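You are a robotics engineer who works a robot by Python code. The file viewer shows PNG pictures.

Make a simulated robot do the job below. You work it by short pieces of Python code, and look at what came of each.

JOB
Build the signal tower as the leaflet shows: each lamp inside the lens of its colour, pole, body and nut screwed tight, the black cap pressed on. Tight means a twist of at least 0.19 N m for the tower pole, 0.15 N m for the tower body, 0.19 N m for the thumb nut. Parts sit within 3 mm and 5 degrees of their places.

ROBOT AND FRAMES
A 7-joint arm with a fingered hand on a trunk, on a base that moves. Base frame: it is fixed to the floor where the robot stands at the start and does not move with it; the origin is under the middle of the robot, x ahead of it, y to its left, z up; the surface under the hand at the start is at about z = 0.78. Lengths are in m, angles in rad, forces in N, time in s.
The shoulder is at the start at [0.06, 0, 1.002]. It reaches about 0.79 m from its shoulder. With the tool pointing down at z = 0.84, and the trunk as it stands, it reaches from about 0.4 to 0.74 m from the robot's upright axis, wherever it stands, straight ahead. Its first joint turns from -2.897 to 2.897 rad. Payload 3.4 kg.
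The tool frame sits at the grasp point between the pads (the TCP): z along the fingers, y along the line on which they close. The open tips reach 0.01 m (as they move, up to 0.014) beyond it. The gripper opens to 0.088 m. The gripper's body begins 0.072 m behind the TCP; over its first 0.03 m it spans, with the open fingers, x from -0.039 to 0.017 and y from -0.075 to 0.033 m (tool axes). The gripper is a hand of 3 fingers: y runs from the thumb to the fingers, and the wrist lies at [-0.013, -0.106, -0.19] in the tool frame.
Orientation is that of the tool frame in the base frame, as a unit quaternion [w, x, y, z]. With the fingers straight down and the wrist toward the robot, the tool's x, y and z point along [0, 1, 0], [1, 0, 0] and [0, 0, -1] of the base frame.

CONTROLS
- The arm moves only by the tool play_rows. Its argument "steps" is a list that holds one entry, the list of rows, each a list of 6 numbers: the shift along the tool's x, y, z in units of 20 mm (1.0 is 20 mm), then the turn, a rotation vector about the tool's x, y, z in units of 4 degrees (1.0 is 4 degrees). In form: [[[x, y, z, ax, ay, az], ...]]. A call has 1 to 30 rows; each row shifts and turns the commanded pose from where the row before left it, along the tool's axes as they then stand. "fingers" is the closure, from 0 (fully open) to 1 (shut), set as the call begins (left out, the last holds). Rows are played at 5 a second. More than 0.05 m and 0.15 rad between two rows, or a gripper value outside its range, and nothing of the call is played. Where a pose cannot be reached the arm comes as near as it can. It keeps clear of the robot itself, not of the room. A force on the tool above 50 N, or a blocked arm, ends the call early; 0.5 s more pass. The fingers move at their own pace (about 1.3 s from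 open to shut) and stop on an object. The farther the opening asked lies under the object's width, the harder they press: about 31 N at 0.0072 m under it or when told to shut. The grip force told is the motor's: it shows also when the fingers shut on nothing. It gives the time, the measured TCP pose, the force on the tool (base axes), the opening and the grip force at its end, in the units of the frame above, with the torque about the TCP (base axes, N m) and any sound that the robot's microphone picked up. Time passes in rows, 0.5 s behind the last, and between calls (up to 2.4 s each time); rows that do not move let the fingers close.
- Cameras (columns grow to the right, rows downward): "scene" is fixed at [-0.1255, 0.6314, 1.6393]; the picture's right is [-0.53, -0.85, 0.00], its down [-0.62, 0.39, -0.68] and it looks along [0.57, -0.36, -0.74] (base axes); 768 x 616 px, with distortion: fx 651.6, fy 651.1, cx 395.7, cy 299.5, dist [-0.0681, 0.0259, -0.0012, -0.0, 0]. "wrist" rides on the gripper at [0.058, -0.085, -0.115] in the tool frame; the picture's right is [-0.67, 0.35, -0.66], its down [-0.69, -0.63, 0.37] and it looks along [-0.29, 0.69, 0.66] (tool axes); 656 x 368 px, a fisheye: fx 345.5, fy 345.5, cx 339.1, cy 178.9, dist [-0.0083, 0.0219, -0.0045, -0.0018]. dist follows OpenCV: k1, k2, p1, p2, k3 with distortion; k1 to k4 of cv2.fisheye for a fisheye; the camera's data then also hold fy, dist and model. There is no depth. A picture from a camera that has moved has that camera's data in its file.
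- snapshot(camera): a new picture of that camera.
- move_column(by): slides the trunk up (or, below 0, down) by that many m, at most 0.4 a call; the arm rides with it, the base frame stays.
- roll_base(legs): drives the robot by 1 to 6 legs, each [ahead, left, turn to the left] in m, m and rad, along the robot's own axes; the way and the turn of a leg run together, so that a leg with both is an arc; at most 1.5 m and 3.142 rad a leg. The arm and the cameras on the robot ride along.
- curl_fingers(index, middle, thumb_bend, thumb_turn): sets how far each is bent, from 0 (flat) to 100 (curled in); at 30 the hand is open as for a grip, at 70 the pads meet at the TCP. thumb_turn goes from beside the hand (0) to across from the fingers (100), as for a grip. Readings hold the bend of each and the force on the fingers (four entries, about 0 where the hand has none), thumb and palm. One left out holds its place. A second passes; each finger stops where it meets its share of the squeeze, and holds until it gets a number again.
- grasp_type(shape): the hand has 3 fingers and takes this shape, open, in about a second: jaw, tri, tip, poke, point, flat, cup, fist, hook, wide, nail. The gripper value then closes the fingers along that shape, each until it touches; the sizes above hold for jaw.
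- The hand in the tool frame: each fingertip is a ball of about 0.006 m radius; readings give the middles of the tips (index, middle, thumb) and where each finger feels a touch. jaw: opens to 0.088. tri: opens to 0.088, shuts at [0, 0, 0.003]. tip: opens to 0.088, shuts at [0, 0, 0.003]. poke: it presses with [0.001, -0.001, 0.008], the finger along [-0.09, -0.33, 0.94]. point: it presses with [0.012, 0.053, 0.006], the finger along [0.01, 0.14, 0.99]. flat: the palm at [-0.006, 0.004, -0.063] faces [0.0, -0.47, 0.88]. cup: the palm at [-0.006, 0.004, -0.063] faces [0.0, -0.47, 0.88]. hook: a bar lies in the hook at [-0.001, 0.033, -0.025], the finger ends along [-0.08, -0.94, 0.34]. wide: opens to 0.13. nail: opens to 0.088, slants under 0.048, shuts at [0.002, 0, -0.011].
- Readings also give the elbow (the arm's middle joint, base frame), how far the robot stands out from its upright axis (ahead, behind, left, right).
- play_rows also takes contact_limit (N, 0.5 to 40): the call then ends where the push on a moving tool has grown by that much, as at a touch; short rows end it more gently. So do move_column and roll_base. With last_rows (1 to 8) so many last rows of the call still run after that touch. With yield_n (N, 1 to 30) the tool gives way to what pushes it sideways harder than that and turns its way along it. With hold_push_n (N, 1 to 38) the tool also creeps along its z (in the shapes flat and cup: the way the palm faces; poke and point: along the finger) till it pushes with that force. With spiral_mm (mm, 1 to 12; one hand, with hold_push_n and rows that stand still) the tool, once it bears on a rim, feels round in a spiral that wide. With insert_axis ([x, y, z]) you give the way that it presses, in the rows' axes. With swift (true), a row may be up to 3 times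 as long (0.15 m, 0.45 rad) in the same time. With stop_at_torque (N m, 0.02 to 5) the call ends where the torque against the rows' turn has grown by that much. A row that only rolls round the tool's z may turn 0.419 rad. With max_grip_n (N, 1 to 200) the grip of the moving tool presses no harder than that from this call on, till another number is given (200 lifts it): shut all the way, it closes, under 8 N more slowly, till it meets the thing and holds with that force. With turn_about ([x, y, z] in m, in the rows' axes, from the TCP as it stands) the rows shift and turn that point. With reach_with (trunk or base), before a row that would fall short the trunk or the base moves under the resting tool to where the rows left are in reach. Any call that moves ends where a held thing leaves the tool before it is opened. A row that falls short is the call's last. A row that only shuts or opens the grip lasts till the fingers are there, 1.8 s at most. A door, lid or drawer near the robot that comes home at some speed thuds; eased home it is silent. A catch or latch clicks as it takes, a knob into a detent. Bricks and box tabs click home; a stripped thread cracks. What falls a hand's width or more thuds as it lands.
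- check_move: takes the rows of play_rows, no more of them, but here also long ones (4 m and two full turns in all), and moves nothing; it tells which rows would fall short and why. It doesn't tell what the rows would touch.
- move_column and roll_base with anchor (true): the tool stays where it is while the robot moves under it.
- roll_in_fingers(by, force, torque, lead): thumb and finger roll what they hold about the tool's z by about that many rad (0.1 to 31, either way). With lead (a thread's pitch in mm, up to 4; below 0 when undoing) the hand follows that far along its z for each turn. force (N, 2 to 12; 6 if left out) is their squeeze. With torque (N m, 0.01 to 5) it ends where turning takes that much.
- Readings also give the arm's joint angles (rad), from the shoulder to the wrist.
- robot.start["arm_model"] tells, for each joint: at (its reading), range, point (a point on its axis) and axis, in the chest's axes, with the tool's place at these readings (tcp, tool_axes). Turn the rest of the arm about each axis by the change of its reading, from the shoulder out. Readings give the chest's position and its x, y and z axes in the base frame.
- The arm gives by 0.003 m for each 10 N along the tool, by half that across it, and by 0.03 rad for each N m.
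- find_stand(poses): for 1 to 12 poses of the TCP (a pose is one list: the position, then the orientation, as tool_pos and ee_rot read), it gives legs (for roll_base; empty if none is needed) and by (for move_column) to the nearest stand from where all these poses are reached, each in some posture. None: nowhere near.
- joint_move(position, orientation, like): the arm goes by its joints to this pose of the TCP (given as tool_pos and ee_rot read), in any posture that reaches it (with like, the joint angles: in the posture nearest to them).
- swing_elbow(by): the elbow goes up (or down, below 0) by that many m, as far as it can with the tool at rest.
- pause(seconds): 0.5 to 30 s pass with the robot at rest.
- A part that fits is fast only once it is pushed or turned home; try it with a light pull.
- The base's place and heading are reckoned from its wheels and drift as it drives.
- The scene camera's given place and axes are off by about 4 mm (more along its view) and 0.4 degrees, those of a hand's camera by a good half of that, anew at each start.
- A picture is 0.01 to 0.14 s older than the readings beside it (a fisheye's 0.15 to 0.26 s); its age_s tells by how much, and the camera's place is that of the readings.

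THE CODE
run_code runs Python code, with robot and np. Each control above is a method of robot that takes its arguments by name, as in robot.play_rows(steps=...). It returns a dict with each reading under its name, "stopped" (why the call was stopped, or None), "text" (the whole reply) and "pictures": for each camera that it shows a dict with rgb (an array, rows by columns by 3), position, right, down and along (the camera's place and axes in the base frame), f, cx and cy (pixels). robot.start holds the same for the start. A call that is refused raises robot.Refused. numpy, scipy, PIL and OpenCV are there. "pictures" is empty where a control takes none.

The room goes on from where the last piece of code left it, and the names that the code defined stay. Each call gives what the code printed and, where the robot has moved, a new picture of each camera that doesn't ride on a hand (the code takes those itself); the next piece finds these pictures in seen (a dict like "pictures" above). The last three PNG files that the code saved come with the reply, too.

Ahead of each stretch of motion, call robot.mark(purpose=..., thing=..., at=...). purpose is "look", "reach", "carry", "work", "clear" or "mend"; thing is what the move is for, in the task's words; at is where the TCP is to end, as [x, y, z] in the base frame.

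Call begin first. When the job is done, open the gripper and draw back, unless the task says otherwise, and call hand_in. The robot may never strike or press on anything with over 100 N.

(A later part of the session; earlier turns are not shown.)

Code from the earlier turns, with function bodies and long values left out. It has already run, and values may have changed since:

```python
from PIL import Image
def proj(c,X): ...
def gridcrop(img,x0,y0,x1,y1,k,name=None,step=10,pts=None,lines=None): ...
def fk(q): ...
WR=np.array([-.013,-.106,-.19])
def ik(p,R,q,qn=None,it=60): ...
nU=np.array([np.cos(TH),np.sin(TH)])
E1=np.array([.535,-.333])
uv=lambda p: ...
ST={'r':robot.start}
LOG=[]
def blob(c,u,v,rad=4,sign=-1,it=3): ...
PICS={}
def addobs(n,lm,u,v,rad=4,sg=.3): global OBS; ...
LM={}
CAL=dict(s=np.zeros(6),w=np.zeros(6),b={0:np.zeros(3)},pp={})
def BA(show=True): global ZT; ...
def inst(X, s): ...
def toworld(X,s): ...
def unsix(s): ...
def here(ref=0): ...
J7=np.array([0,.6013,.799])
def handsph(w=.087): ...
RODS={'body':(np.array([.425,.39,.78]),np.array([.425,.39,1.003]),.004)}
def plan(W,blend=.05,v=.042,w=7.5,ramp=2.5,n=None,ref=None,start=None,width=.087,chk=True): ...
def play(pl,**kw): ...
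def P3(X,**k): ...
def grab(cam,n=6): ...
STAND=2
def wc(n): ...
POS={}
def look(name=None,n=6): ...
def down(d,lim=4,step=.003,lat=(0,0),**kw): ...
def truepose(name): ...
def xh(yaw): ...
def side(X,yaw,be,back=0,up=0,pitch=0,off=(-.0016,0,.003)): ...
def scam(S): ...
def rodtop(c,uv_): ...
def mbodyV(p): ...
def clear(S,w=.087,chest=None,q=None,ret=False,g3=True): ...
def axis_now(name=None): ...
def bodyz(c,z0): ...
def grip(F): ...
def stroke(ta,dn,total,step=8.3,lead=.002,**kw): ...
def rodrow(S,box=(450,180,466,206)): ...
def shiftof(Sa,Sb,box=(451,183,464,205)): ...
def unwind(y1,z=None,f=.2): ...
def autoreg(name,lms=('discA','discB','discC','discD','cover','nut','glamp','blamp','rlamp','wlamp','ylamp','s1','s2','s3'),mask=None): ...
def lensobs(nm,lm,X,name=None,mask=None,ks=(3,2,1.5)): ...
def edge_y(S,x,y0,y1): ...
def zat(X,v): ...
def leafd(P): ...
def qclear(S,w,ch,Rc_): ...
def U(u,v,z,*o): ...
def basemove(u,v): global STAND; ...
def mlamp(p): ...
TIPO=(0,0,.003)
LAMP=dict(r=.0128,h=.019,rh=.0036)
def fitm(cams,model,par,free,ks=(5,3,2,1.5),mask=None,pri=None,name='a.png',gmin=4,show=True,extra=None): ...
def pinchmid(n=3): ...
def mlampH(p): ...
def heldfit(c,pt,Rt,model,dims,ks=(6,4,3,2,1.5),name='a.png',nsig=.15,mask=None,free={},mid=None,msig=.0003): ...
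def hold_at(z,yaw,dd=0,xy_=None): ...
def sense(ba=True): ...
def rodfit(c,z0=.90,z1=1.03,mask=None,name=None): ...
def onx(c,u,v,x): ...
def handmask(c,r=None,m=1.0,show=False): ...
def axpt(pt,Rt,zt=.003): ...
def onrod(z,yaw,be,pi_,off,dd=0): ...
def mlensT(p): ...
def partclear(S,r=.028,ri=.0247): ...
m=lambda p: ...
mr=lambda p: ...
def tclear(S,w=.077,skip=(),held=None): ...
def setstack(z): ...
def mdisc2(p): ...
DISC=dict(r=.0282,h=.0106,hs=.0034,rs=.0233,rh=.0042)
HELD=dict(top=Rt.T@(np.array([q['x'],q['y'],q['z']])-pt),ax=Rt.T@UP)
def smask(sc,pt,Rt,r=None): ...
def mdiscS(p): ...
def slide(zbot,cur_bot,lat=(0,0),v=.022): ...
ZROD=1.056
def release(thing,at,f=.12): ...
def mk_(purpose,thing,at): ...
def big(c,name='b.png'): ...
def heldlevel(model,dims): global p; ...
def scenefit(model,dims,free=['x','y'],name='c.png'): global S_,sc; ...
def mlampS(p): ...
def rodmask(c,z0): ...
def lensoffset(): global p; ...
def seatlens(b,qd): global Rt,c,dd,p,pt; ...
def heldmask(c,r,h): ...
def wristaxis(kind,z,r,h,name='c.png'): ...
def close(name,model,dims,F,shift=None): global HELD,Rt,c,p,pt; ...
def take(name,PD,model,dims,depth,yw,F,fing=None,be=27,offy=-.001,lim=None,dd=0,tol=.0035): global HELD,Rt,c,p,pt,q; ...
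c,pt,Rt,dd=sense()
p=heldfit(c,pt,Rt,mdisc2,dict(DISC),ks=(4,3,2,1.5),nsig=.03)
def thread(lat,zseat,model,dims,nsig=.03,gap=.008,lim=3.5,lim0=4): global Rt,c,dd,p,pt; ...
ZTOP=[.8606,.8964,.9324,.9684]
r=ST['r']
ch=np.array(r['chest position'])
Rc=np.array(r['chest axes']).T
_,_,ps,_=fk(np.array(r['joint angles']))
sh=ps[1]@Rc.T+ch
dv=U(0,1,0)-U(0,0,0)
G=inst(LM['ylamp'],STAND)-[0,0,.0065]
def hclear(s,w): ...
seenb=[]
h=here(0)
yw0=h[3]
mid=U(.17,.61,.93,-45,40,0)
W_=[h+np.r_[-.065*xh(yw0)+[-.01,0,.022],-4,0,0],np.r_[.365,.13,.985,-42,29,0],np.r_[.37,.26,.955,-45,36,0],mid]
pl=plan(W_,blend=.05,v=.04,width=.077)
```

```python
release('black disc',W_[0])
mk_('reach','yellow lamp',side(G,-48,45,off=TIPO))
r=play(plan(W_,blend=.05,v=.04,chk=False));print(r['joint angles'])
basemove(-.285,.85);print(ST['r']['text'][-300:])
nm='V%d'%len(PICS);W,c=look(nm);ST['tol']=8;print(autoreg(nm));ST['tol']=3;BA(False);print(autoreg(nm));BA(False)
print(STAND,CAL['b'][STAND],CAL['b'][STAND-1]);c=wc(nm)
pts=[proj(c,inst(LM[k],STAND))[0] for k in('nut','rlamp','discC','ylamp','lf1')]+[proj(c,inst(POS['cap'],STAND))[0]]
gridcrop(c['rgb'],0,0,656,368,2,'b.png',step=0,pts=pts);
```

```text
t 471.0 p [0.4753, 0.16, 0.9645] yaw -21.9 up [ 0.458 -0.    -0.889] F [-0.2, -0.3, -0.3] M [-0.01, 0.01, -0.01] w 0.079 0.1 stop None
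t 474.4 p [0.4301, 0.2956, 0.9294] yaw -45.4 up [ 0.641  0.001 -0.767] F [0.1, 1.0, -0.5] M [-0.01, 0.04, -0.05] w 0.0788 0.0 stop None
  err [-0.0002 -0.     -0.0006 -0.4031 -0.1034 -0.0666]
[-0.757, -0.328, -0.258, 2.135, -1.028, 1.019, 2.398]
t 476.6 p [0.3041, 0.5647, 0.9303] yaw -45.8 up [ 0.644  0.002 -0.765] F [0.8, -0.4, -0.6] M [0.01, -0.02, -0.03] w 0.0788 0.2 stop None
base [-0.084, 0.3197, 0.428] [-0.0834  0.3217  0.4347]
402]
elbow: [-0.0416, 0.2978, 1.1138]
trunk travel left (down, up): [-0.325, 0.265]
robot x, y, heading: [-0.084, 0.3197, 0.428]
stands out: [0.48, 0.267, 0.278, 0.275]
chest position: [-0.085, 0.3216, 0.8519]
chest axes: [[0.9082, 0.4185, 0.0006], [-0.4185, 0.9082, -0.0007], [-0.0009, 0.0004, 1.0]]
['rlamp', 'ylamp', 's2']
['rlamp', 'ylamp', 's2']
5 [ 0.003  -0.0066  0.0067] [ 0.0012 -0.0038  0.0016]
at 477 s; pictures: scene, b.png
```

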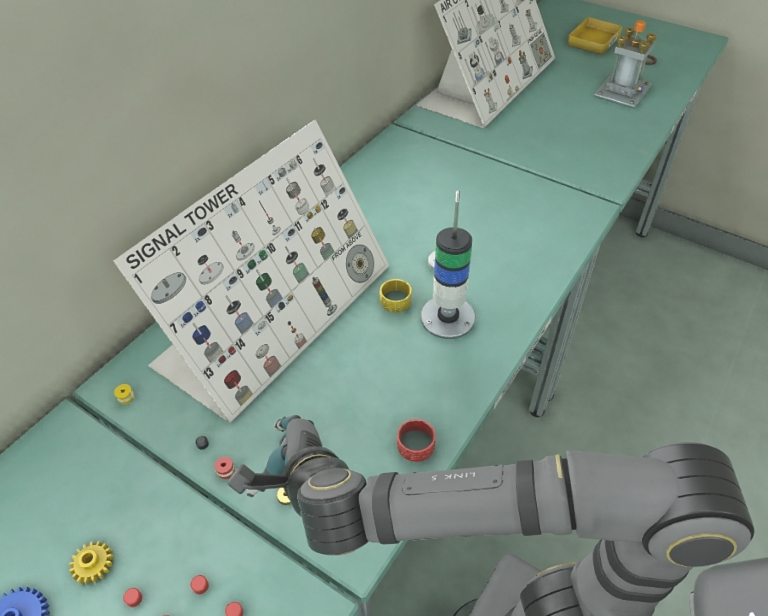

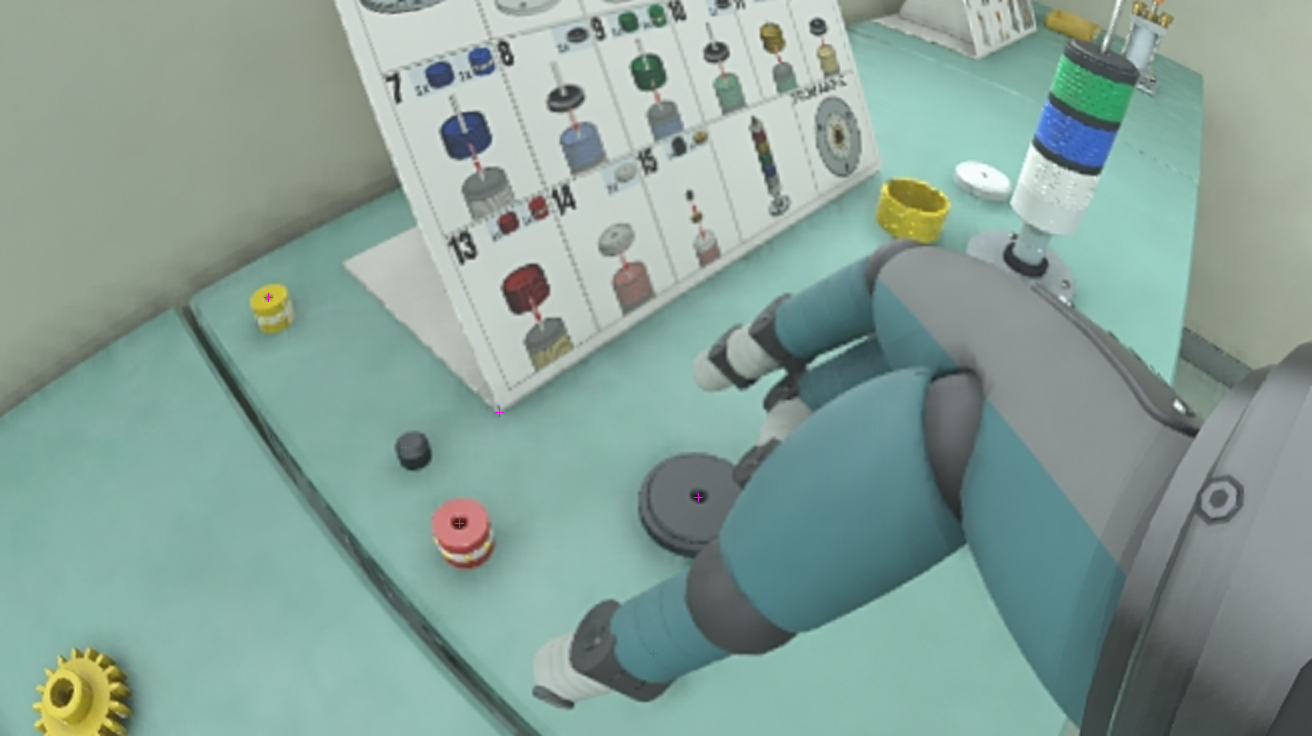

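```python
yw,be=-48,45
G=inst(LM['ylamp'],STAND)-[0,0,.0065];h=here(0)
g=side(G,yw,be,back=.012,up=.028,off=TIPO);print(uv(toworld(g[None,:3],STAND)[0]))
W_=[U(.30,.945,.89,yw,be,0),U(.44,.93,.85,yw,be,0),g]
pl=plan(W_+[side(G,yw,be,off=TIPO)],blend=.06,v=.036,width=.05);tclear(pl[0],.05,skip=['ylamp'])
for k in range(0,len(pl[0]),2):print(k,'%.3f %d %.3f'%hclear(pl[0][k],.05),end=' | ')
```

```text
[0.4842 0.8925]
clear {'leaf': (0.025, 9, 4), 'wall': (0.068, 12, 6)} ikerr 0.0000 j6 0.79 q [-0.19  1.17  0.02  0.52 -0.86  0.82  2.13]
13 rows; every row is in reach
fingertips at the last pose, as now bent (base frame): [[0.635, 0.662, 0.792], [0.577, 0.674, 0.818], [0.575, 0.729, 0.793]]
parts {'cap': (0.048, 12, 2)}
0 0.186 6 0.384 | 2 0.139 6 0.331 | 4 0.091 6 0.269 | 6 0.050 5 0.204 | 8 0.030 4 0.140 | 10 0.030 3 0.086 | 12 0.038 2 0.068 |
at 477 s; pictures: scene
```

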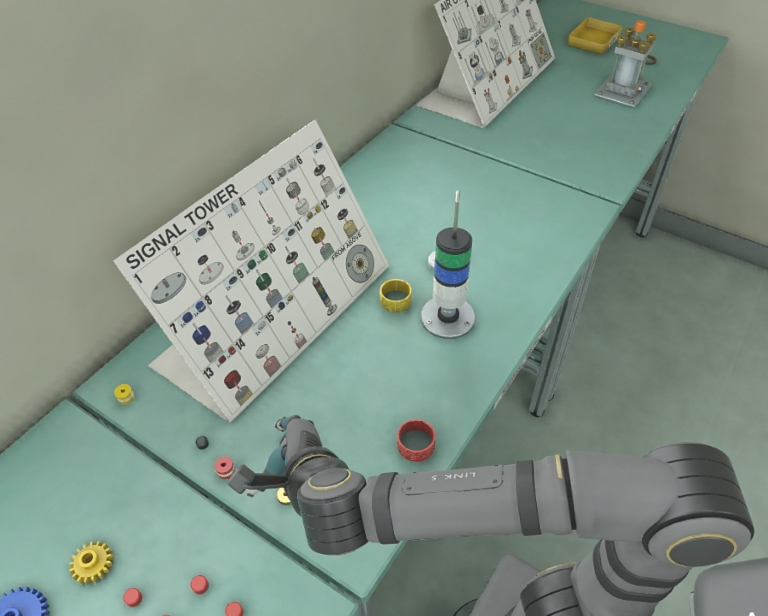

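```python
g=side(G,yw,be,back=.006,up=.028,off=TIPO)
W_=[U(.30,.955,.89,yw,be,0),U(.46,.945,.845,yw,be,0),g]
pl=plan(W_,blend=.045,v=.034,width=.05)
r=play(pl,fingers=.47);print(r['joint angles'])
c,pt,Rt,dd=sense()
p=fitm(c,mlampH,P3(inst(LM['ylamp'],STAND),**LAMP),['x','y'],mask=handmask(c),gmin=2,ks=(8,5,3,2,1.5));print(inst(LM['ylamp'],STAND))
p2=fitm(c,mlampH,p,['x','y','z'],mask=handmask(c),gmin=2,name=None)
big(c)
```

```text
clear {'leaf': (0.032, 13, 3), 'wall': (0.074, 13, 6)} ikerr 0.0000 j6 0.82 q [-0.18  1.09  0.03  0.56 -0.84  0.84  2.1 ]
14 rows; every row is in reach
fingertips at the last pose, as now bent (base frame): [[0.631, 0.659, 0.82], [0.573, 0.671, 0.846], [0.571, 0.725, 0.821]]
t 480.8 p [0.5995, 0.6909, 0.8228] yaw -47.9 up [ 0.703  0.001 -0.711] F [0.6, 0.2, -0.6] M [0.01, -0.04, -0.01] w 0.0464 0.0 stop None
  err [-0.0022  0.0007 -0.0011  0.0607 -0.3015 -0.0564]
[-0.241, 1.08, -0.152, 0.588, -0.661, 0.805, 2.068]
V87 [] dd [-0.  0.  0. -0. -0. -0.]
x=0.6071(0.0001) y=0.6968(0.0001) res px 0.18 n 140
[0.6077 0.6957 0.8003]
x=0.6053(0.0004) y=0.6974(0.0002) z=0.8029(0.0006) res px 0.21 n 136
at 481 s; pictures: scene, a.png, b.png
```

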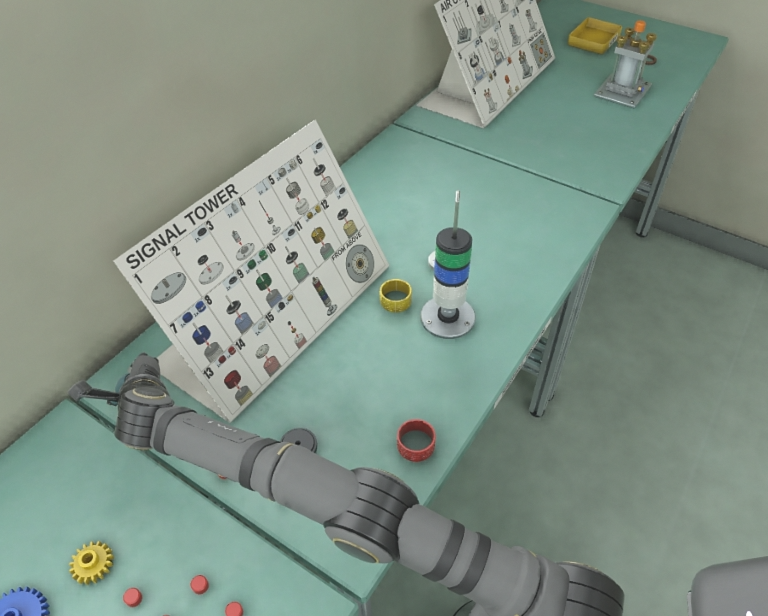

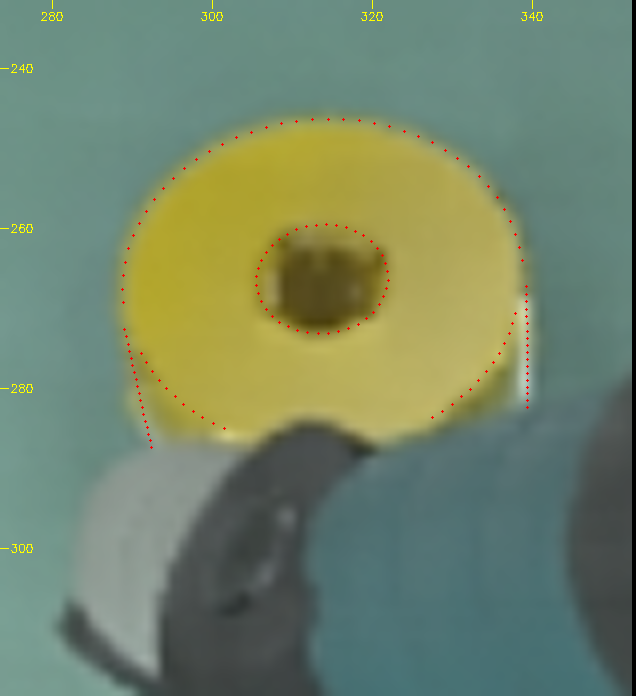

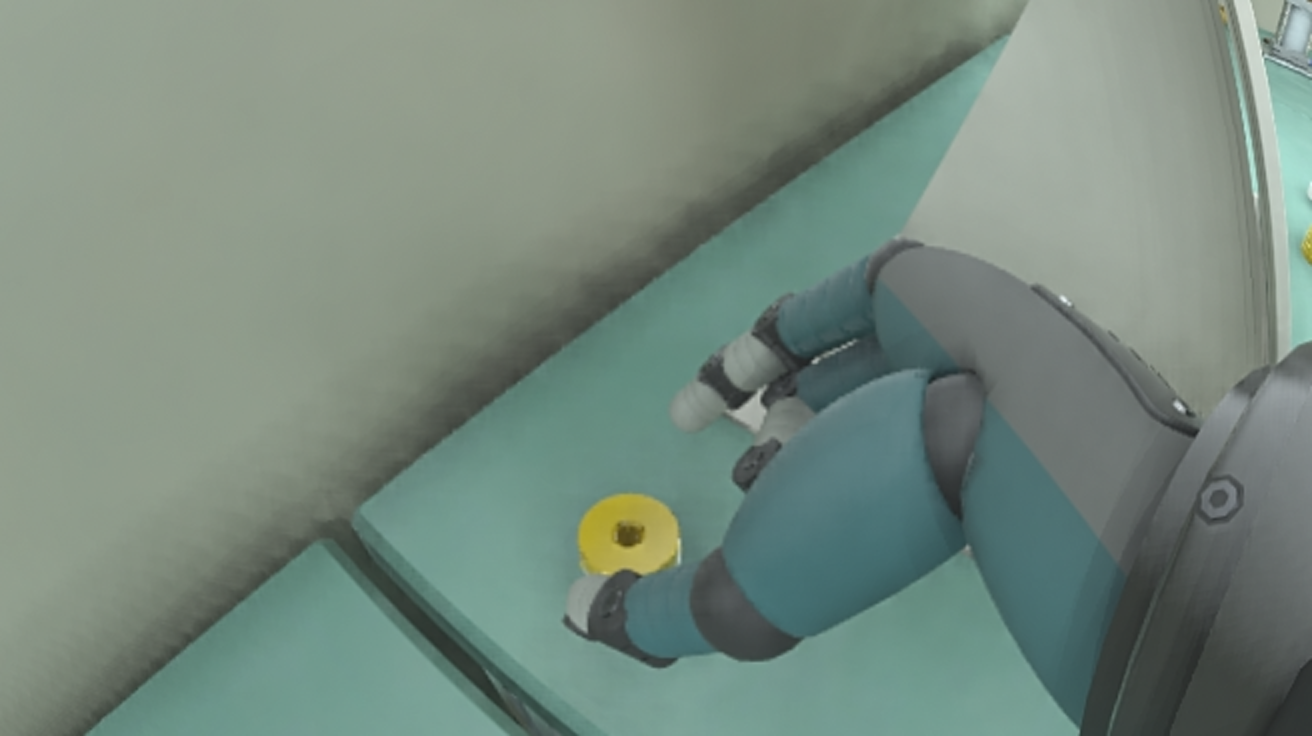

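```python
print(robot.check_move(steps=[plan([side(np.array([p['x'],p['y'],.7935]),yw,be,off=(0,-.001,.003))],chk=False)[1]])['text'][:200])
ok=take('ylamp',dict(p),mlampH,LAMP,.0065,yw,8,be=45,dd=dd)
if ok:heldlevel(mlampH,LAMP)
```

```text
every row is in reach
fingertips at the last pose, as now bent (base frame): [[0.628, 0.674, 0.792], [0.579, 0.674, 0.816], [0.588, 0.718, 0.792]]
t 482.4 p [0.6056, 0.6951, 0.7952] yaw -48.0 up [ 0.709 -0.001 -0.706] F [-0.3, -0.9, -0.3] M [0.0, 0.02, -0.02] w 0.0464 0.0 stop None
  err [-0.0006  0.0005 -0.0007  0.0345  0.1277  0.0525]
V88 [] dd [-0.  0.  0. -0. -0. -0.]
x=0.6077(0.0001) y=0.6968(0.0000) res px 0.22 n 194
in tool [ 0.0004 -0.0005  0.0025] lat -0.0003 dz 0.0004
t 484.3 p [0.6057, 0.6951, 0.795] yaw -48.0 up [ 0.709 -0.001 -0.706] F [0.4, 0.3, -0.9] M [0.0, 0.0, 0.01] w 0.0205 8.4 stop None
   [[0.0009, 0.015, 0.0022], [-0.0078, -0.0031, -0.0448], [-0.0001, -0.0186, 0.0023]] [7.7, 0.1, 0.0, 0.1, 7.8, 0.1] [[0.0011, 0.0111, 0.0027], None, [-0.0003, -0.0141, 0.0023]]
V89 [] dd [-0.  0.  0. -0. -0. -0.]
x=0.6065(0.0002) y=0.6973(0.0001) z=0.8000(0.0003) nx=-0.0184(0.0095) ny=0.0363(0.0101) res px 0.22 n 159
top [ 0.0045 -0.0017 -0.0024] bot [-0.0091 -0.001   0.0108] level [45.8  2.3] mid [ 0.0004 -0.0015  0.0025] bottom world [0.6069 0.6966 0.781 ]
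x=0.6065(0.0002) y=0.6972(0.0001) z=0.8001(0.0003) res px 0.25 n 160
{'top': array([ 0.0046, -0.0017, -0.0026]), 'ax': array([ 0.7095, -0.001 , -0.7047]), 'h': 0.019, 'bot': array([-0.0089, -0.0016,  0.0108])}
at 484 s; pictures: scene, a.png, b.png
```

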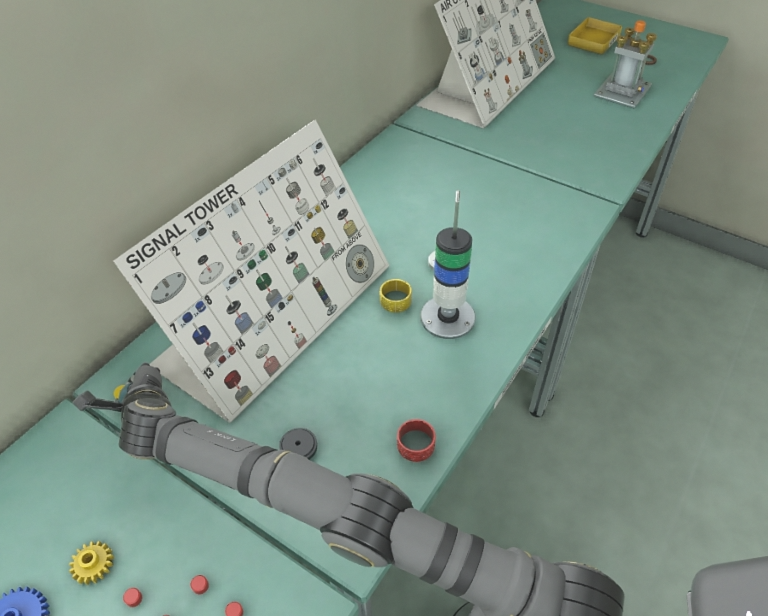

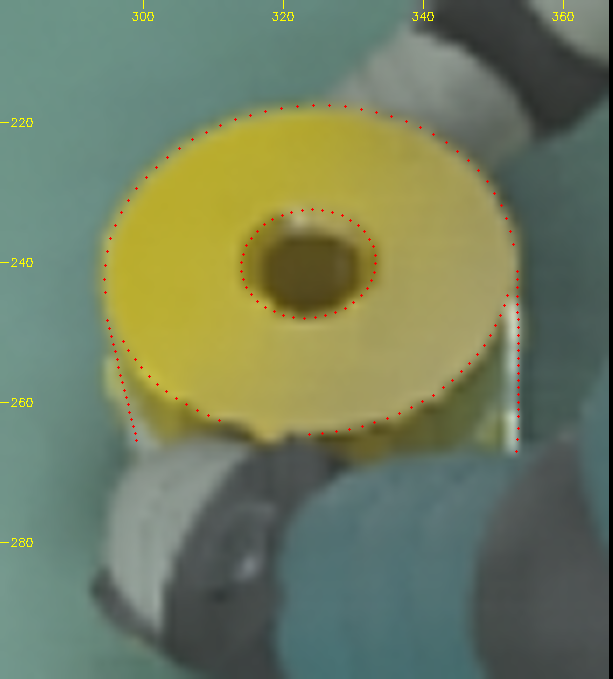

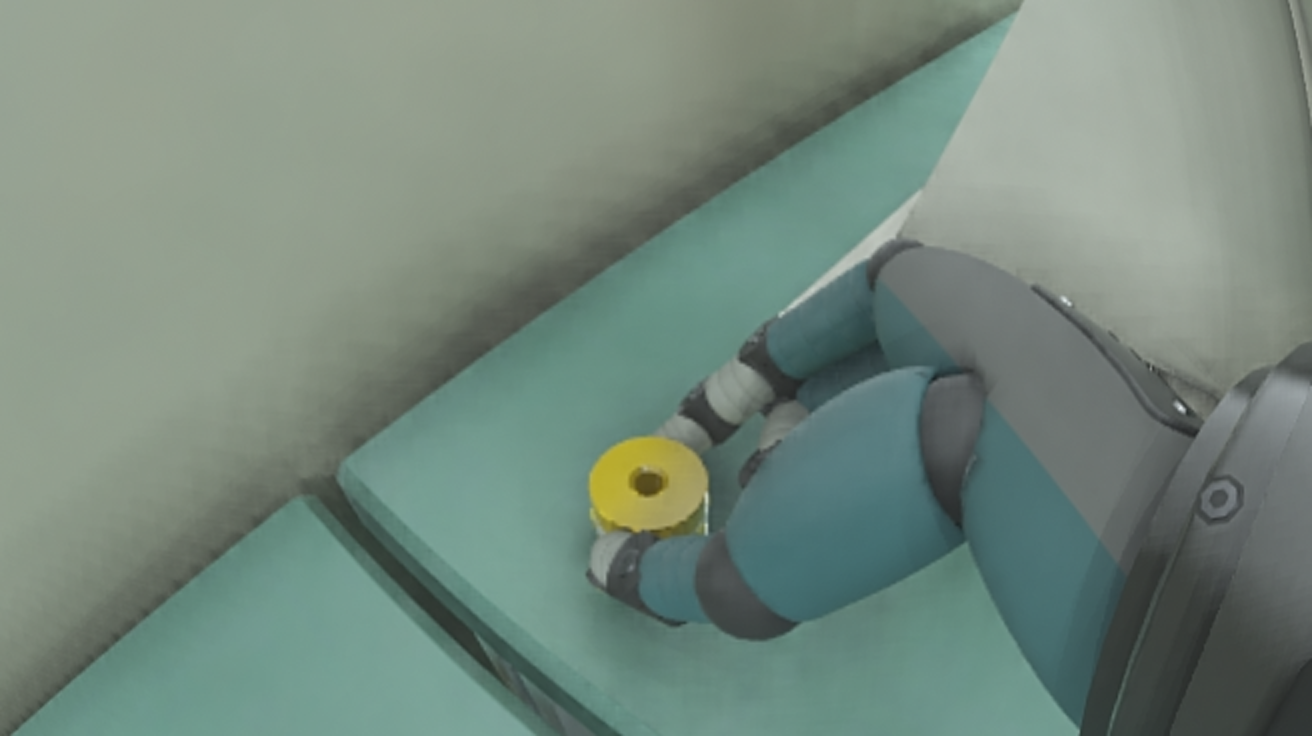

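```python
print([np.round(j['range'],2).tolist() for j in robot.start['arm_model']['joints']] if isinstance(robot.start['arm_model'],dict) and 'joints' in robot.start['arm_model'] else robot.start['arm_model'])
def finesph(w):
    h=w/2+.006;L=[]
    def cap(a,b,ra,rb,n=4):
        for t in np.linspace(0,1,n):L.append((np.array(a)+(np.array(b)-np.array(a))*t,ra+(rb-ra)*t))
    cap([0,h,.003],[.006,h*.45+.025,-.03],.006,.0085);cap([.006,h*.45+.025,-.03],[.008,.022,-.068],.0085,.011)
    cap([-.014,.022,-.068],[-.013,.03,-.028],.011,.009);cap([-.013,.03,-.028],[-.009,.002,-.022],.009,.007)
    cap([0,-h,.003],[0,-h*.3-.022,-.041],.008,.01);cap([0,-h*.3-.022,-.041],[0,-.035,-.08],.012,.02)
    cap([-.024,.015,-.08],[-.024,-.05,-.105],.016,.017);cap([.003,.015,-.08],[0,-.05,-.105],.015,.017)
    L+=[(WR,.06),(WR+.05*J7,.048),(WR+.09*J7,.04),(np.array([.064,-.095,-.125]),.022)];return L
def fineclear(s,w):
    pp,R=unsix(s);H=finesph(w);P=np.array([pp+R@a for a,_ in H]);rad=np.array([b for _,b in H]);X=inst(LM['stud'],STAND)
    dr=np.linalg.norm(P[:,:2]-X[:2],axis=1);zt=RODS['tower'][0][2]
    d1=np.hypot(np.maximum(dr-.028,0),np.maximum(np.maximum(.833-P[:,2],P[:,2]-zt),0))-rad
    d2=np.hypot(np.maximum(dr-.003,0),np.maximum(P[:,2]-ZROD,0))-rad;d3=np.hypot(np.maximum(dr-.05,0),np.maximum(P[:,2]-.791,0))-rad
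    dl=leafd(toworld(P,STAND))-rad;return 'stack %.3f(%d) rod %.3f(%d) plate %.3f leaf %.3f(%d)'%(d1.min(),d1.argmin(),d2.min(),d2.argmin(),d3.min(),dl.min(),dl.argmin())
r=ST['r'];ch=np.array(r['chest position']);Rc=np.array(r['chest axes']).T;dv=U(0,1,0)-U(0,0,0);vnow=uv(toworld(np.array([np.r_[r['robot x, y, heading'][:2],0]]),STAND)[0])[1]
def ikpath(targets,v,q0=[-.6,-.3,-.3,2.1,-.9,1.,2.2]):
    q=np.array(q0);cc=ch+dv*(v-vnow)
    for s in targets:
        pp,R=unsix(s);q,e=ik(Rc.T@(pp-cc),Rc.T@R,q,it=40)
    return q,e
G=inst(POS['ylens'],STAND)-[0,0,.005]
for be_ in (18,22,27):
  for yw_ in (-65,-85,-100,-115,-130):
    s=side(G,yw_,be_,off=TIPO);T=[side(G,y,be_,off=TIPO) for y in np.linspace(-50,yw_,6)]
    print(be_,yw_,fineclear(s,.068),' '.join('v%.2f j7 %.2f e%.3f'%(v,*(lambda q,e:(q[6],e))(*ikpath(T,v))) for v in(.56,.62,.70)))
```

```text
{'at': [0.04451, -0.28501, -0.03316, 1.89665, 0.04974, 0.88628, -0.09809], 'range': [[-2.86234, 2.86234], [-1.46608, 2.05949], [-2.56563, 2.56563], [0.03491, 2.56563], [-2.86234, 2.86234], [-2.00713, 2.00713], [-3.00197, 3.00197]], 'point': [[0.0605, -0.0004, -0.1532], [0.0606, -0.0005, 0.0003], [0.0387, 0.0004, 0.0753], [0.0204, 0.0, 0.2598], [0.1209, -0.008, 0.2899], [0.3313, -0.024, 0.2811], [0.3734, -0.024, 0.2252]], 'axis': [[-0.0006, 0.0005, -1.0], [0.0445, 0.999, 0.0005], [-0.2802, 0.012, 0.9599], [0.0763, 0.997, 0.0098], [0.9963, -0.0758, -0.0416], [0.0782, 0.9952, 0.0595], [0.6013, 0.0005, -0.799]], 'slides': [False, False, False, False, False, False, False], 'tcp': [0.4371, -0.0112, 0.0913], 'tool_axes': [[-0.0001, 1.0, 0.0006], [1.0, 0.0001, -0.0007], [-0.0007, 0.0006, -1.0]]}
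18 -65 stack 0.006(24) rod 0.031(24) plate 0.037 leaf 0.056(0) v0.56 j7 2.15 e0.000 v0.62 j7 2.04 e0.000 v0.70 j7 1.87 e0.000
18 -85 stack 0.008(24) rod 0.033(24) plate 0.032 leaf 0.044(16) v0.56 j7 2.37 e0.000 v0.62 j7 2.28 e0.000 v0.70 j7 2.14 e0.000
18 -100 stack 0.016(24) rod 0.041(24) plate 0.024 leaf 0.035(16) v0.56 j7 2.52 e0.000 v0.62 j7 2.43 e0.000 v0.70 j7 2.29 e0.000
18 -115 stack 0.026(10) rod 0.051(10) plate 0.016 leaf 0.028(16) v0.56 j7 2.65 e0.000 v0.62 j7 2.56 e0.000 v0.70 j7 2.42 e0.000
18 -130 stack 0.022(3) rod 0.047(3) plate 0.011 leaf 0.023(16) v0.56 j7 2.76 e0.000 v0.62 j7 2.67 e0.000 v0.70 j7 2.51 e0.000
22 -65 stack 0.002(24) rod 0.027(24) plate 0.035 leaf 0.056(0) v0.56 j7 2.25 e0.000 v0.62 j7 2.14 e0.000 v0.70 j7 1.96 e0.000
22 -85 stack 0.004(24) rod 0.029(24) plate 0.030 leaf 0.044(16) v0.56 j7 2.46 e0.000 v0.62 j7 2.37 e0.000 v0.70 j7 2.23 e0.000
22 -100 stack 0.014(24) rod 0.039(24) plate 0.024 leaf 0.035(16) v0.56 j7 2.60 e0.000 v0.62 j7 2.51 e0.000 v0.70 j7 2.38 e0.000
22 -115 stack 0.025(10) rod 0.050(10) plate 0.016 leaf 0.028(16) v0.56 j7 2.72 e0.000 v0.62 j7 2.64 e0.000 v0.70 j7 2.51 e0.000
22 -130 stack 0.021(3) rod 0.046(3) plate 0.011 leaf 0.023(16) v0.56 j7 2.82 e0.000 v0.62 j7 2.74 e0.000 v0.70 j7 2.60 e0.000
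27 -65 stack -0.004(24) rod 0.021(24) plate 0.032 leaf 0.056(0) v0.56 j7 2.38 e0.000 v0.62 j7 2.27 e0.000 v0.70 j7 2.09 e0.000
27 -85 stack 0.000(24) rod 0.025(24) plate 0.027 leaf 0.044(16) v0.56 j7 2.58 e0.000 v0.62 j7 2.49 e0.000 v0.70 j7 2.36 e0.000
27 -100 stack 0.012(24) rod 0.037(24) plate 0.024 leaf 0.035(16) v0.56 j7 2.70 e0.000 v0.62 j7 2.62 e0.000 v0.70 j7 2.50 e0.000
27 -115 stack 0.023(3) rod 0.048(3) plate 0.016 leaf 0.028(16) v0.56 j7 2.80 e0.000 v0.62 j7 2.73 e0.000 v0.70 j7 2.62 e0.000
27 -130 stack 0.020(3) rod 0.045(3) plate 0.011 leaf 0.023(16) v0.56 j7 2.89 e0.000 v0.62 j7 2.82 e0.000 v0.70 j7 2.70 e0.000
at 484 s; pictures: none, as the robot has not moved
```

```python
h=here(0)
W_=[h+np.r_[dv*.012+[0,0,.03],0,0,0],U(.46,.945,.85,yw,45,0),U(.29,.95,.92,yw,45,0),U(.16,.875,1.04,-35,45,0)]
pl=plan(W_,blend=[.015,.05,.08],v=.038,width=.03);tclear(pl[0],.03,held=.013)
mk_('carry','yellow lamp',hold_at(ZTOP[-1],-25))
r=play(pl);print(r['joint angles'])
nm='V%d'%len(PICS);W,c=look(nm);print(autoreg(nm));BA(False)
basemove(-.285,.60)
nm='V%d'%len(PICS);W,c=look(nm);ST['tol']=8;print(autoreg(nm));ST['tol']=3;BA(False);print(autoreg(nm));BA(False)
print(STAND,CAL['b'][STAND],CAL['b'][STAND-1]);c=wc(nm)
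X=inst(LM['stud'],STAND)
pts=[proj(c,inst(LM[k],STAND))[0] for k in('nut','rlamp','discC','cover','lf1','lf2','s1','s2','s3','TR')]+[proj(c,np.r_[X[:2],z])[0] for z in(ZTOP[-1],ZROD)]
gridcrop(c['rgb'],0,0,656,368,2,'b.png',step=0,pts=pts);
```

```text
clear {'leaf': (0.041, 0, 2), 'wall': (0.07, 0, 6)} ikerr 0.0000 j6 0.82 q [-0.35 -0.48 -0.08  1.95 -0.65  0.88  1.79]
15 rows; every row is in reach
fingertips at the last pose, as now bent (base frame): [[0.323, 0.528, 1.039], [0.286, 0.505, 1.066], [0.296, 0.546, 1.039]]
parts {}
t 488.3 p [0.3101, 0.5331, 1.0401] yaw -35.1 up [ 0.707 -0.001 -0.708] F [0.3, -0.5, 0.0] M [0.0, -0.03, 0.0] w 0.0205 8.6 stop None
  err [ 0.0003 -0.0022  0.0001 -0.0607 -0.0349  0.0832]
[-0.735, -0.524, -0.325, 1.95, -0.867, 0.99, 1.929]
['rlamp']
t 490.3 p [0.4115, 0.3128, 1.0402] yaw -35.1 up [ 0.707 -0.001 -0.708] F [0.3, -0.1, 0.0] M [-0.01, 0.0, -0.01] w 0.0207 7.9 stop None
base [0.019, 0.0998, 0.431] [0.0197 0.099  0.43  ]
[]
[]
6 [ 0. -0.  0.] [ 0.003  -0.0058  0.0064]
at 490 s; pictures: scene, b.png
```

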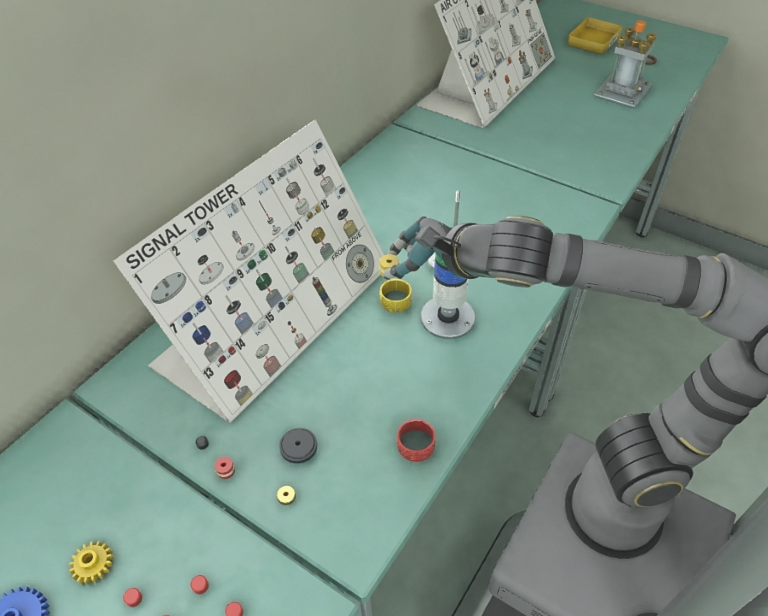

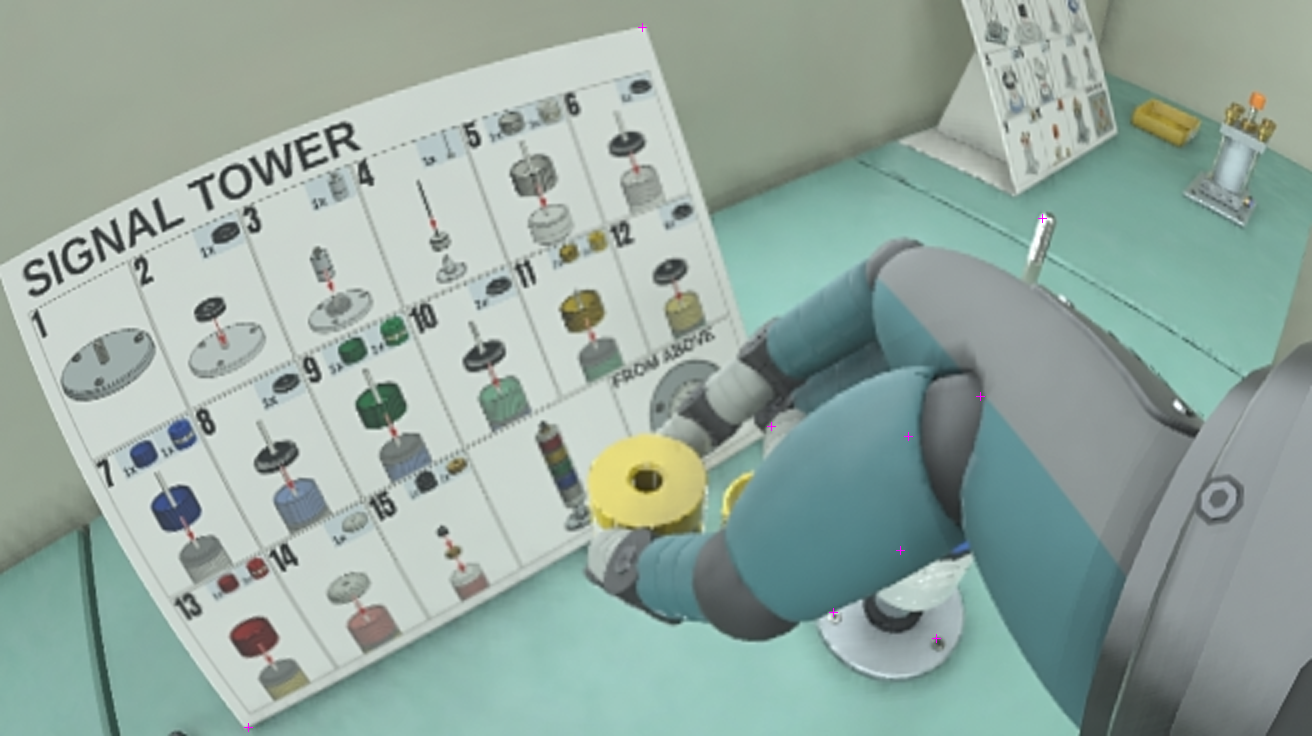

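```python
ims=[gridcrop(c['rgb'],x-14,y-14,x+14,y+14,12,None,step=5) for x,y in((417,308),(469,321),(124,353),(322,15),(523,110))]
Image.fromarray(np.hstack(ims)).save('a.png')
for lm,(u_,v_) in dict(s1=(417.2,308.4),s3=(469,321.6)).items():print(lm,blob(W,u_,v_,2.2))
```

```text
s1 (np.float64(417.04535165305197), np.float64(307.76788975182785))
s3 (np.float64(468.92607509104755), np.float64(320.9132238963823))
at 490 s; pictures: a.png
```

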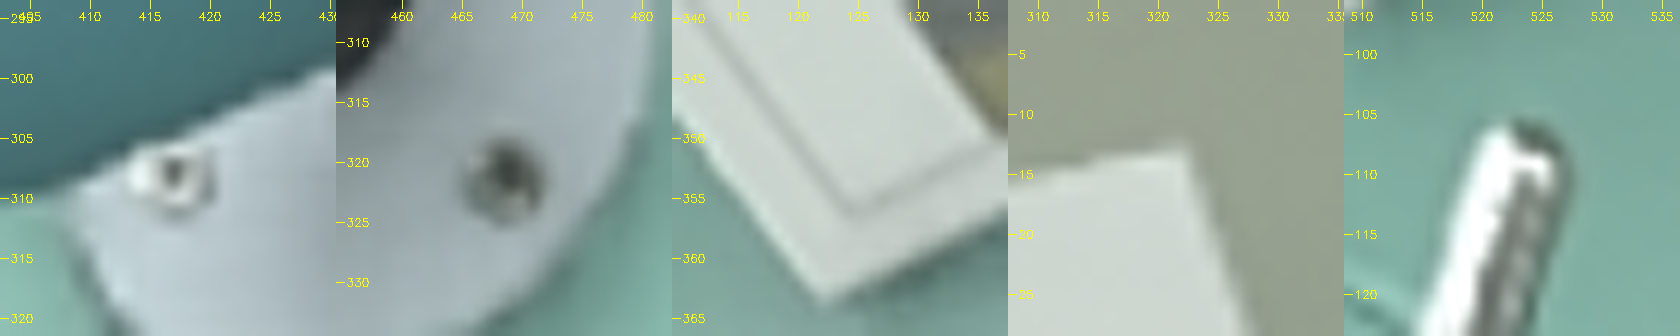

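```python
addobs(nm,'s1',417.05,307.8,0,.4);addobs(nm,'s3',468.9,320.9,0,.4);addobs(nm,'lf1',122.2,364.2,0,.8);addobs(nm,'TR',322.1,12.8,0,.8)
BA(False);print(CAL['b'][STAND],CAL['pp'].get(nm));c=wc(nm);X=inst(LM['stud'],STAND);print(X)
for k in('s1','s3','lf1','TR'):print(k,proj(c,inst(LM[k],STAND))[0].round(1))
print('rodtop',proj(c,np.r_[X[:2],ZROD])[0].round(1))
ST['nm']=nm;pt,Rt=truepose(nm);p=heldfit(c,pt,Rt,mlampH,dict(LAMP),nsig=.02)
setstack(ZTOP[-1])
h=here(0)
for yw in (-35,-25):
    a=hold_at(1.066,yw)
    W_=[np.r_[a[:2]+(h[:2]-a[:2])*.55,a[2]+.018,(a[3:]+h[3:])/2],a+[0,0,.02,0,0,0],a]
    pl=plan(W_,blend=[.05,.02],v=.034,ramp=3,width=.03);partclear(pl[0],.013,.004);print(fineclear(hold_at(ZTOP[-1],yw),.026))
```

```text
[ 0.0033 -0.0001  0.0036] [-0.      0.0001  0.0002 -0.0003  0.0001 -0.0002]
[0.4709 0.159  0.8066]
s1 [416.9 307.8]
s3 [468.8 320.9]
lf1 [123.3 364.4]
TR [322.2  13.1]
rodtop [523.7 111. ]
x=0.4121(0.0002) y=0.3139(0.0001) z=1.0461(0.0003) nx=-0.0134(0.0096) ny=-0.0209(0.0107) res px 0.30 n 152
top [ 0.0052 -0.0016 -0.0025] bot [-0.0079 -0.0016  0.0112] level [43.6 -0. ] mid [ 0.0002 -0.0015  0.0024] bottom world [0.4123 0.3143 1.0271]
clear {'tower': (0.02, 8, 9)} ikerr 0.0000 j6 0.85 q [-0.04 -0.41 -0.37  1.72 -0.11  0.85  0.96]
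9 rows; every row is in reach
fingertips at the last pose, as now bent (base frame): [[0.484, 0.15, 1.076], [0.446, 0.126, 1.109], [0.457, 0.169, 1.077]]
part-rod clearance 0.0100 at row 7
stack 0.003(16) rod 0.006(16) plate 0.181 leaf 0.219(0)
clear {'tower': (0.02, 8, 9)} ikerr 0.0000 j6 0.89 q [-0.13 -0.39 -0.52  1.68  0.1   0.89  0.65]
9 rows; every row is in reach
fingertips at the last pose, as now bent (base frame): [[0.485, 0.153, 1.076], [0.453, 0.123, 1.109], [0.455, 0.166, 1.077]]
part-rod clearance 0.0100 at row 7
stack 0.003(16) rod 0.006(16) plate 0.181 leaf 0.217(0)
at 490 s; pictures: scene, a.png
```

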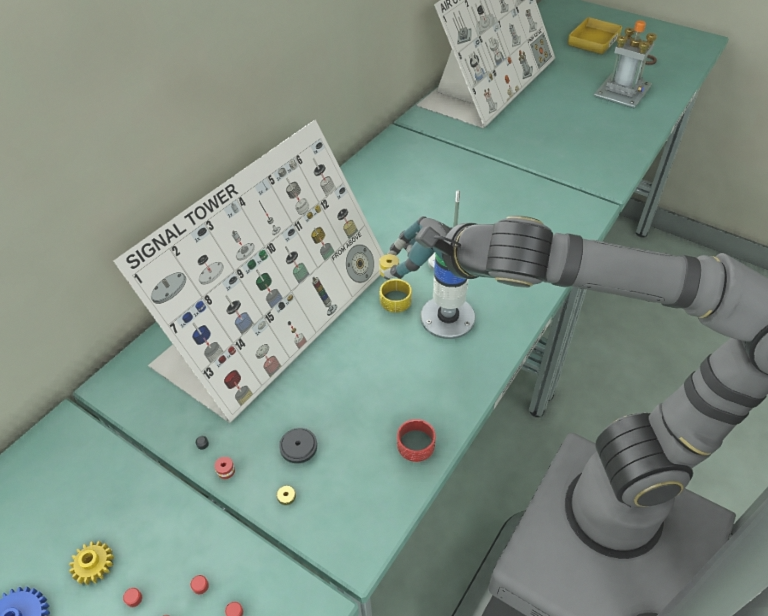

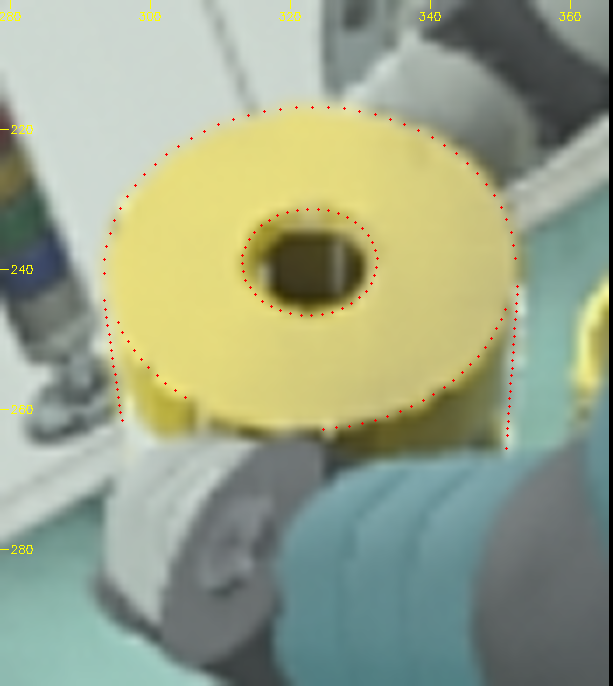

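```python
ZROD=1.057;yw=-28
HELD['ax']=np.array([.7,0,-.714]);HELD['bot']=HELD['top']-HELD['ax']*.019
a=hold_at(1.067,yw)
W_=[np.r_[a[:2]+(h[:2]-a[:2])*.55,a[2]+.018,(a[3:]+h[3:])/2],a+[0,0,.02,0,0,0],a]
pl=plan(W_,blend=[.05,.02],v=.034,ramp=3,width=.03);partclear(pl[0],.013,.004)
r=play(pl);print(r['joint angles'])
c,pt,Rt,dd=sense()
p=heldfit(c,pt,Rt,mlampH,dict(LAMP),nsig=.02)
es,ew=scenefit(mlampS,LAMP,name='b.png');print(es,ew)
e=wristaxis('disc',ZTOP[-1],.013,.019)
```

```text
clear {'tower': (0.02, 8, 9)} ikerr 0.0000 j6 0.86 q [-0.11 -0.4  -0.49  1.7   0.04  0.86  0.74]
9 rows; every row is in reach
fingertips at the last pose, as now bent (base frame): [[0.485, 0.152, 1.077], [0.451, 0.123, 1.109], [0.456, 0.168, 1.078]]
part-rod clearance 0.0100 at row 7
t 492.6 p [0.4704, 0.1579, 1.0802] yaw -28.2 up [ 0.703 -0.005 -0.711] F [-0.1, 0.1, 0.0] M [-0.01, 0.0, 0.0] w 0.0175 8.0 stop None
  err [-0.001   0.0014 -0.0003 -0.2159  0.2502  0.2715]
[-0.887, -0.724, -0.777, 1.703, -0.731, 1.005, 1.265]
V92 [] dd [-0.  0.  0. -0. -0. -0.]
x=0.4705(0.0002) y=0.1603(0.0001) z=1.0846(0.0003) nx=-0.0077(0.0093) ny=-0.0190(0.0085) res px 0.26 n 157
top [ 0.0048 -0.0017 -0.002 ] bot [-0.0083 -0.0017  0.0118] level [43.5  0.1] mid [ 0.     -0.0015  0.0026] bottom world [0.4706 0.1606 1.0656]
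x=0.4709(0.0006) y=0.1574(0.0003) res px 0.14 n 49
a=-0.0005(0.0004) b=-0.0005(0.0004) res px 0.13 n 42
offset scene lat -0.0003 along 0.0009 | wrist lat 0.0011 along -0.0012 z 1.0656
[ 0.0005 -0.0008] [-0.0003  0.0016]
x=0.4697(0.0003) y=0.1610(0.0001) res px 0.23 n 52
held - tower (wrist) [ 0.0009 -0.0003]
at 493 s; pictures: scene, a.png, b.png, c.png
```

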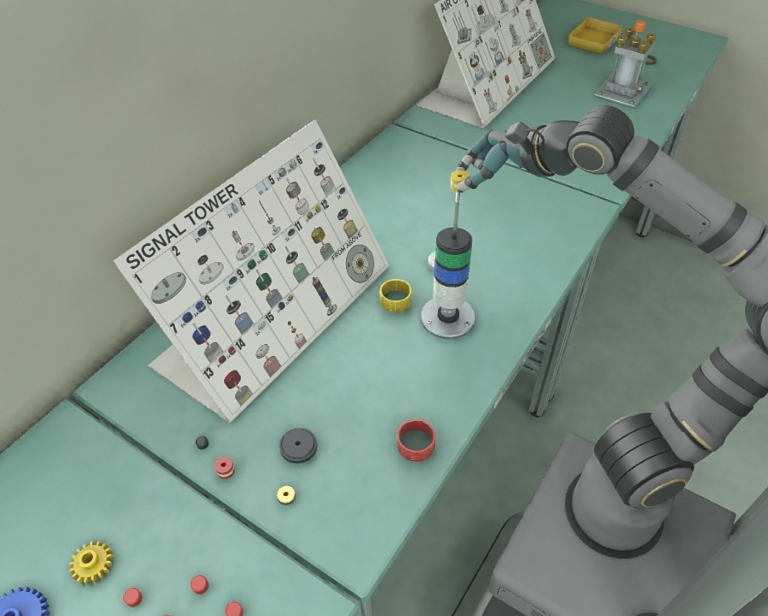

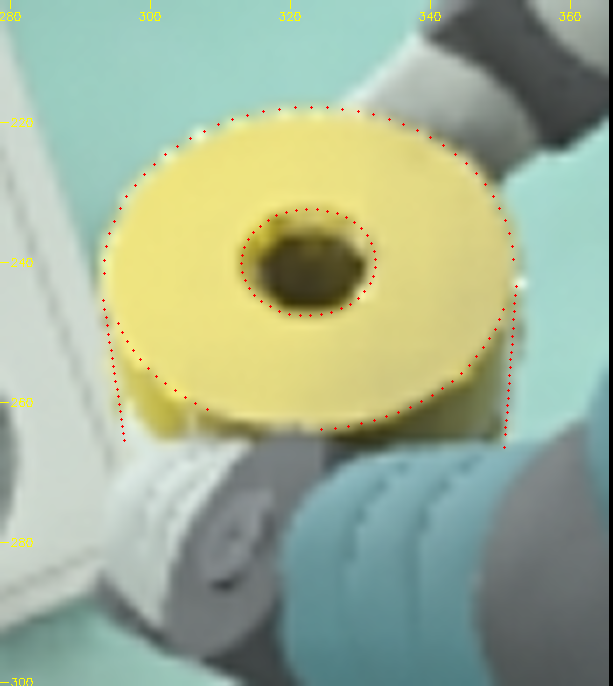

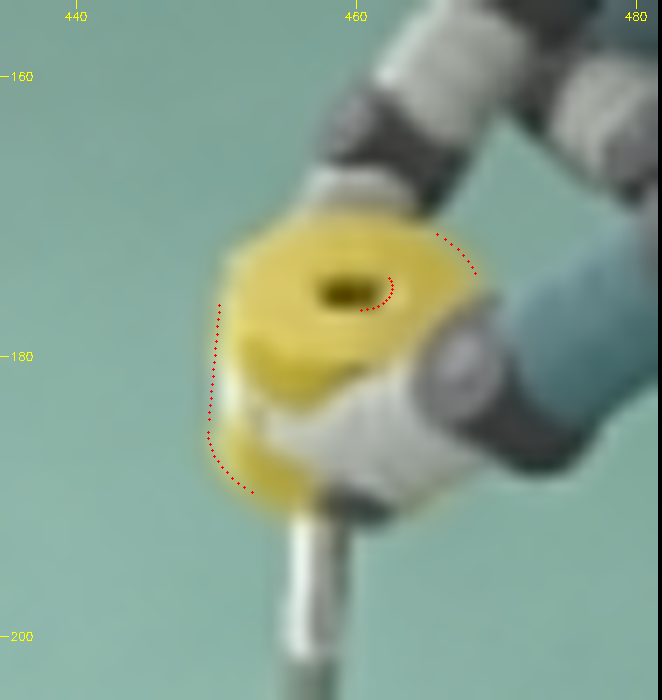

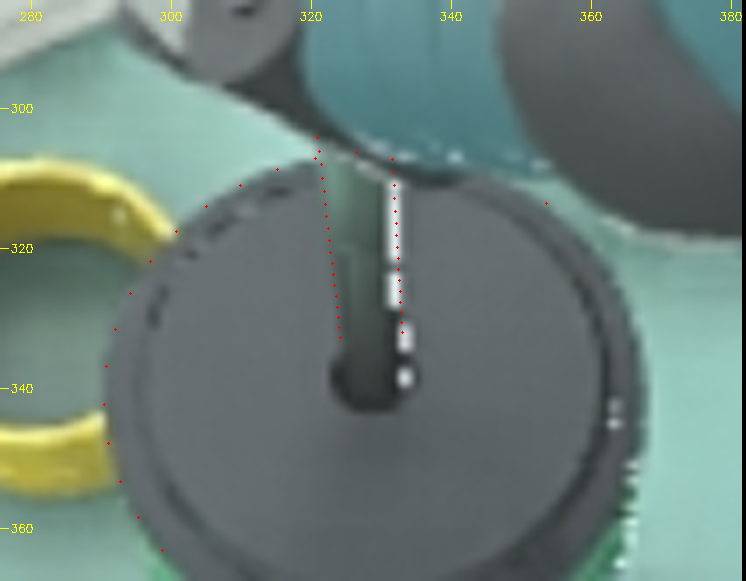

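```python
thread((-.0006,.0004),ZTOP[-1],mlampH,LAMP)
```

```text
t 494.4 p [0.4698, 0.1569, 1.0695] yaw -28.0 up [ 0.703 -0.003 -0.711] F [0.8, 0.6, -1.6] M [0.02, 0.02, 0.0] w 0.0179 7.8 stop stopped in row 6: the force on the tool changed by as much as was asked; the commanded pose now lies on the row's line, as far along as the tool got
  err [-0.0006 -0.0012  0.0123  0.2836 -0.0313 -0.0553]
sank 0.010313951675669397
bottom by travel 1.0553 seat 0.9684 [-0.867, -0.737, -0.775, 1.747, -0.735, 0.977, 1.267]
V93 [] dd [-0.  0.  0. -0. -0. -0.]
x=0.4693(0.0002) y=0.1594(0.0001) z=1.0742(0.0003) nx=-0.0383(0.0126) ny=-0.0178(0.0092) res px 0.26 n 153
top [ 0.004  -0.0015 -0.002 ] bot [-0.0089 -0.001   0.012 ] level [42.7  1.6] mid [ 0.0001 -0.0014  0.0028] bottom world [0.4701 0.1598 1.0553]
at 494 s; pictures: scene, a.png, b.png, c.png
```

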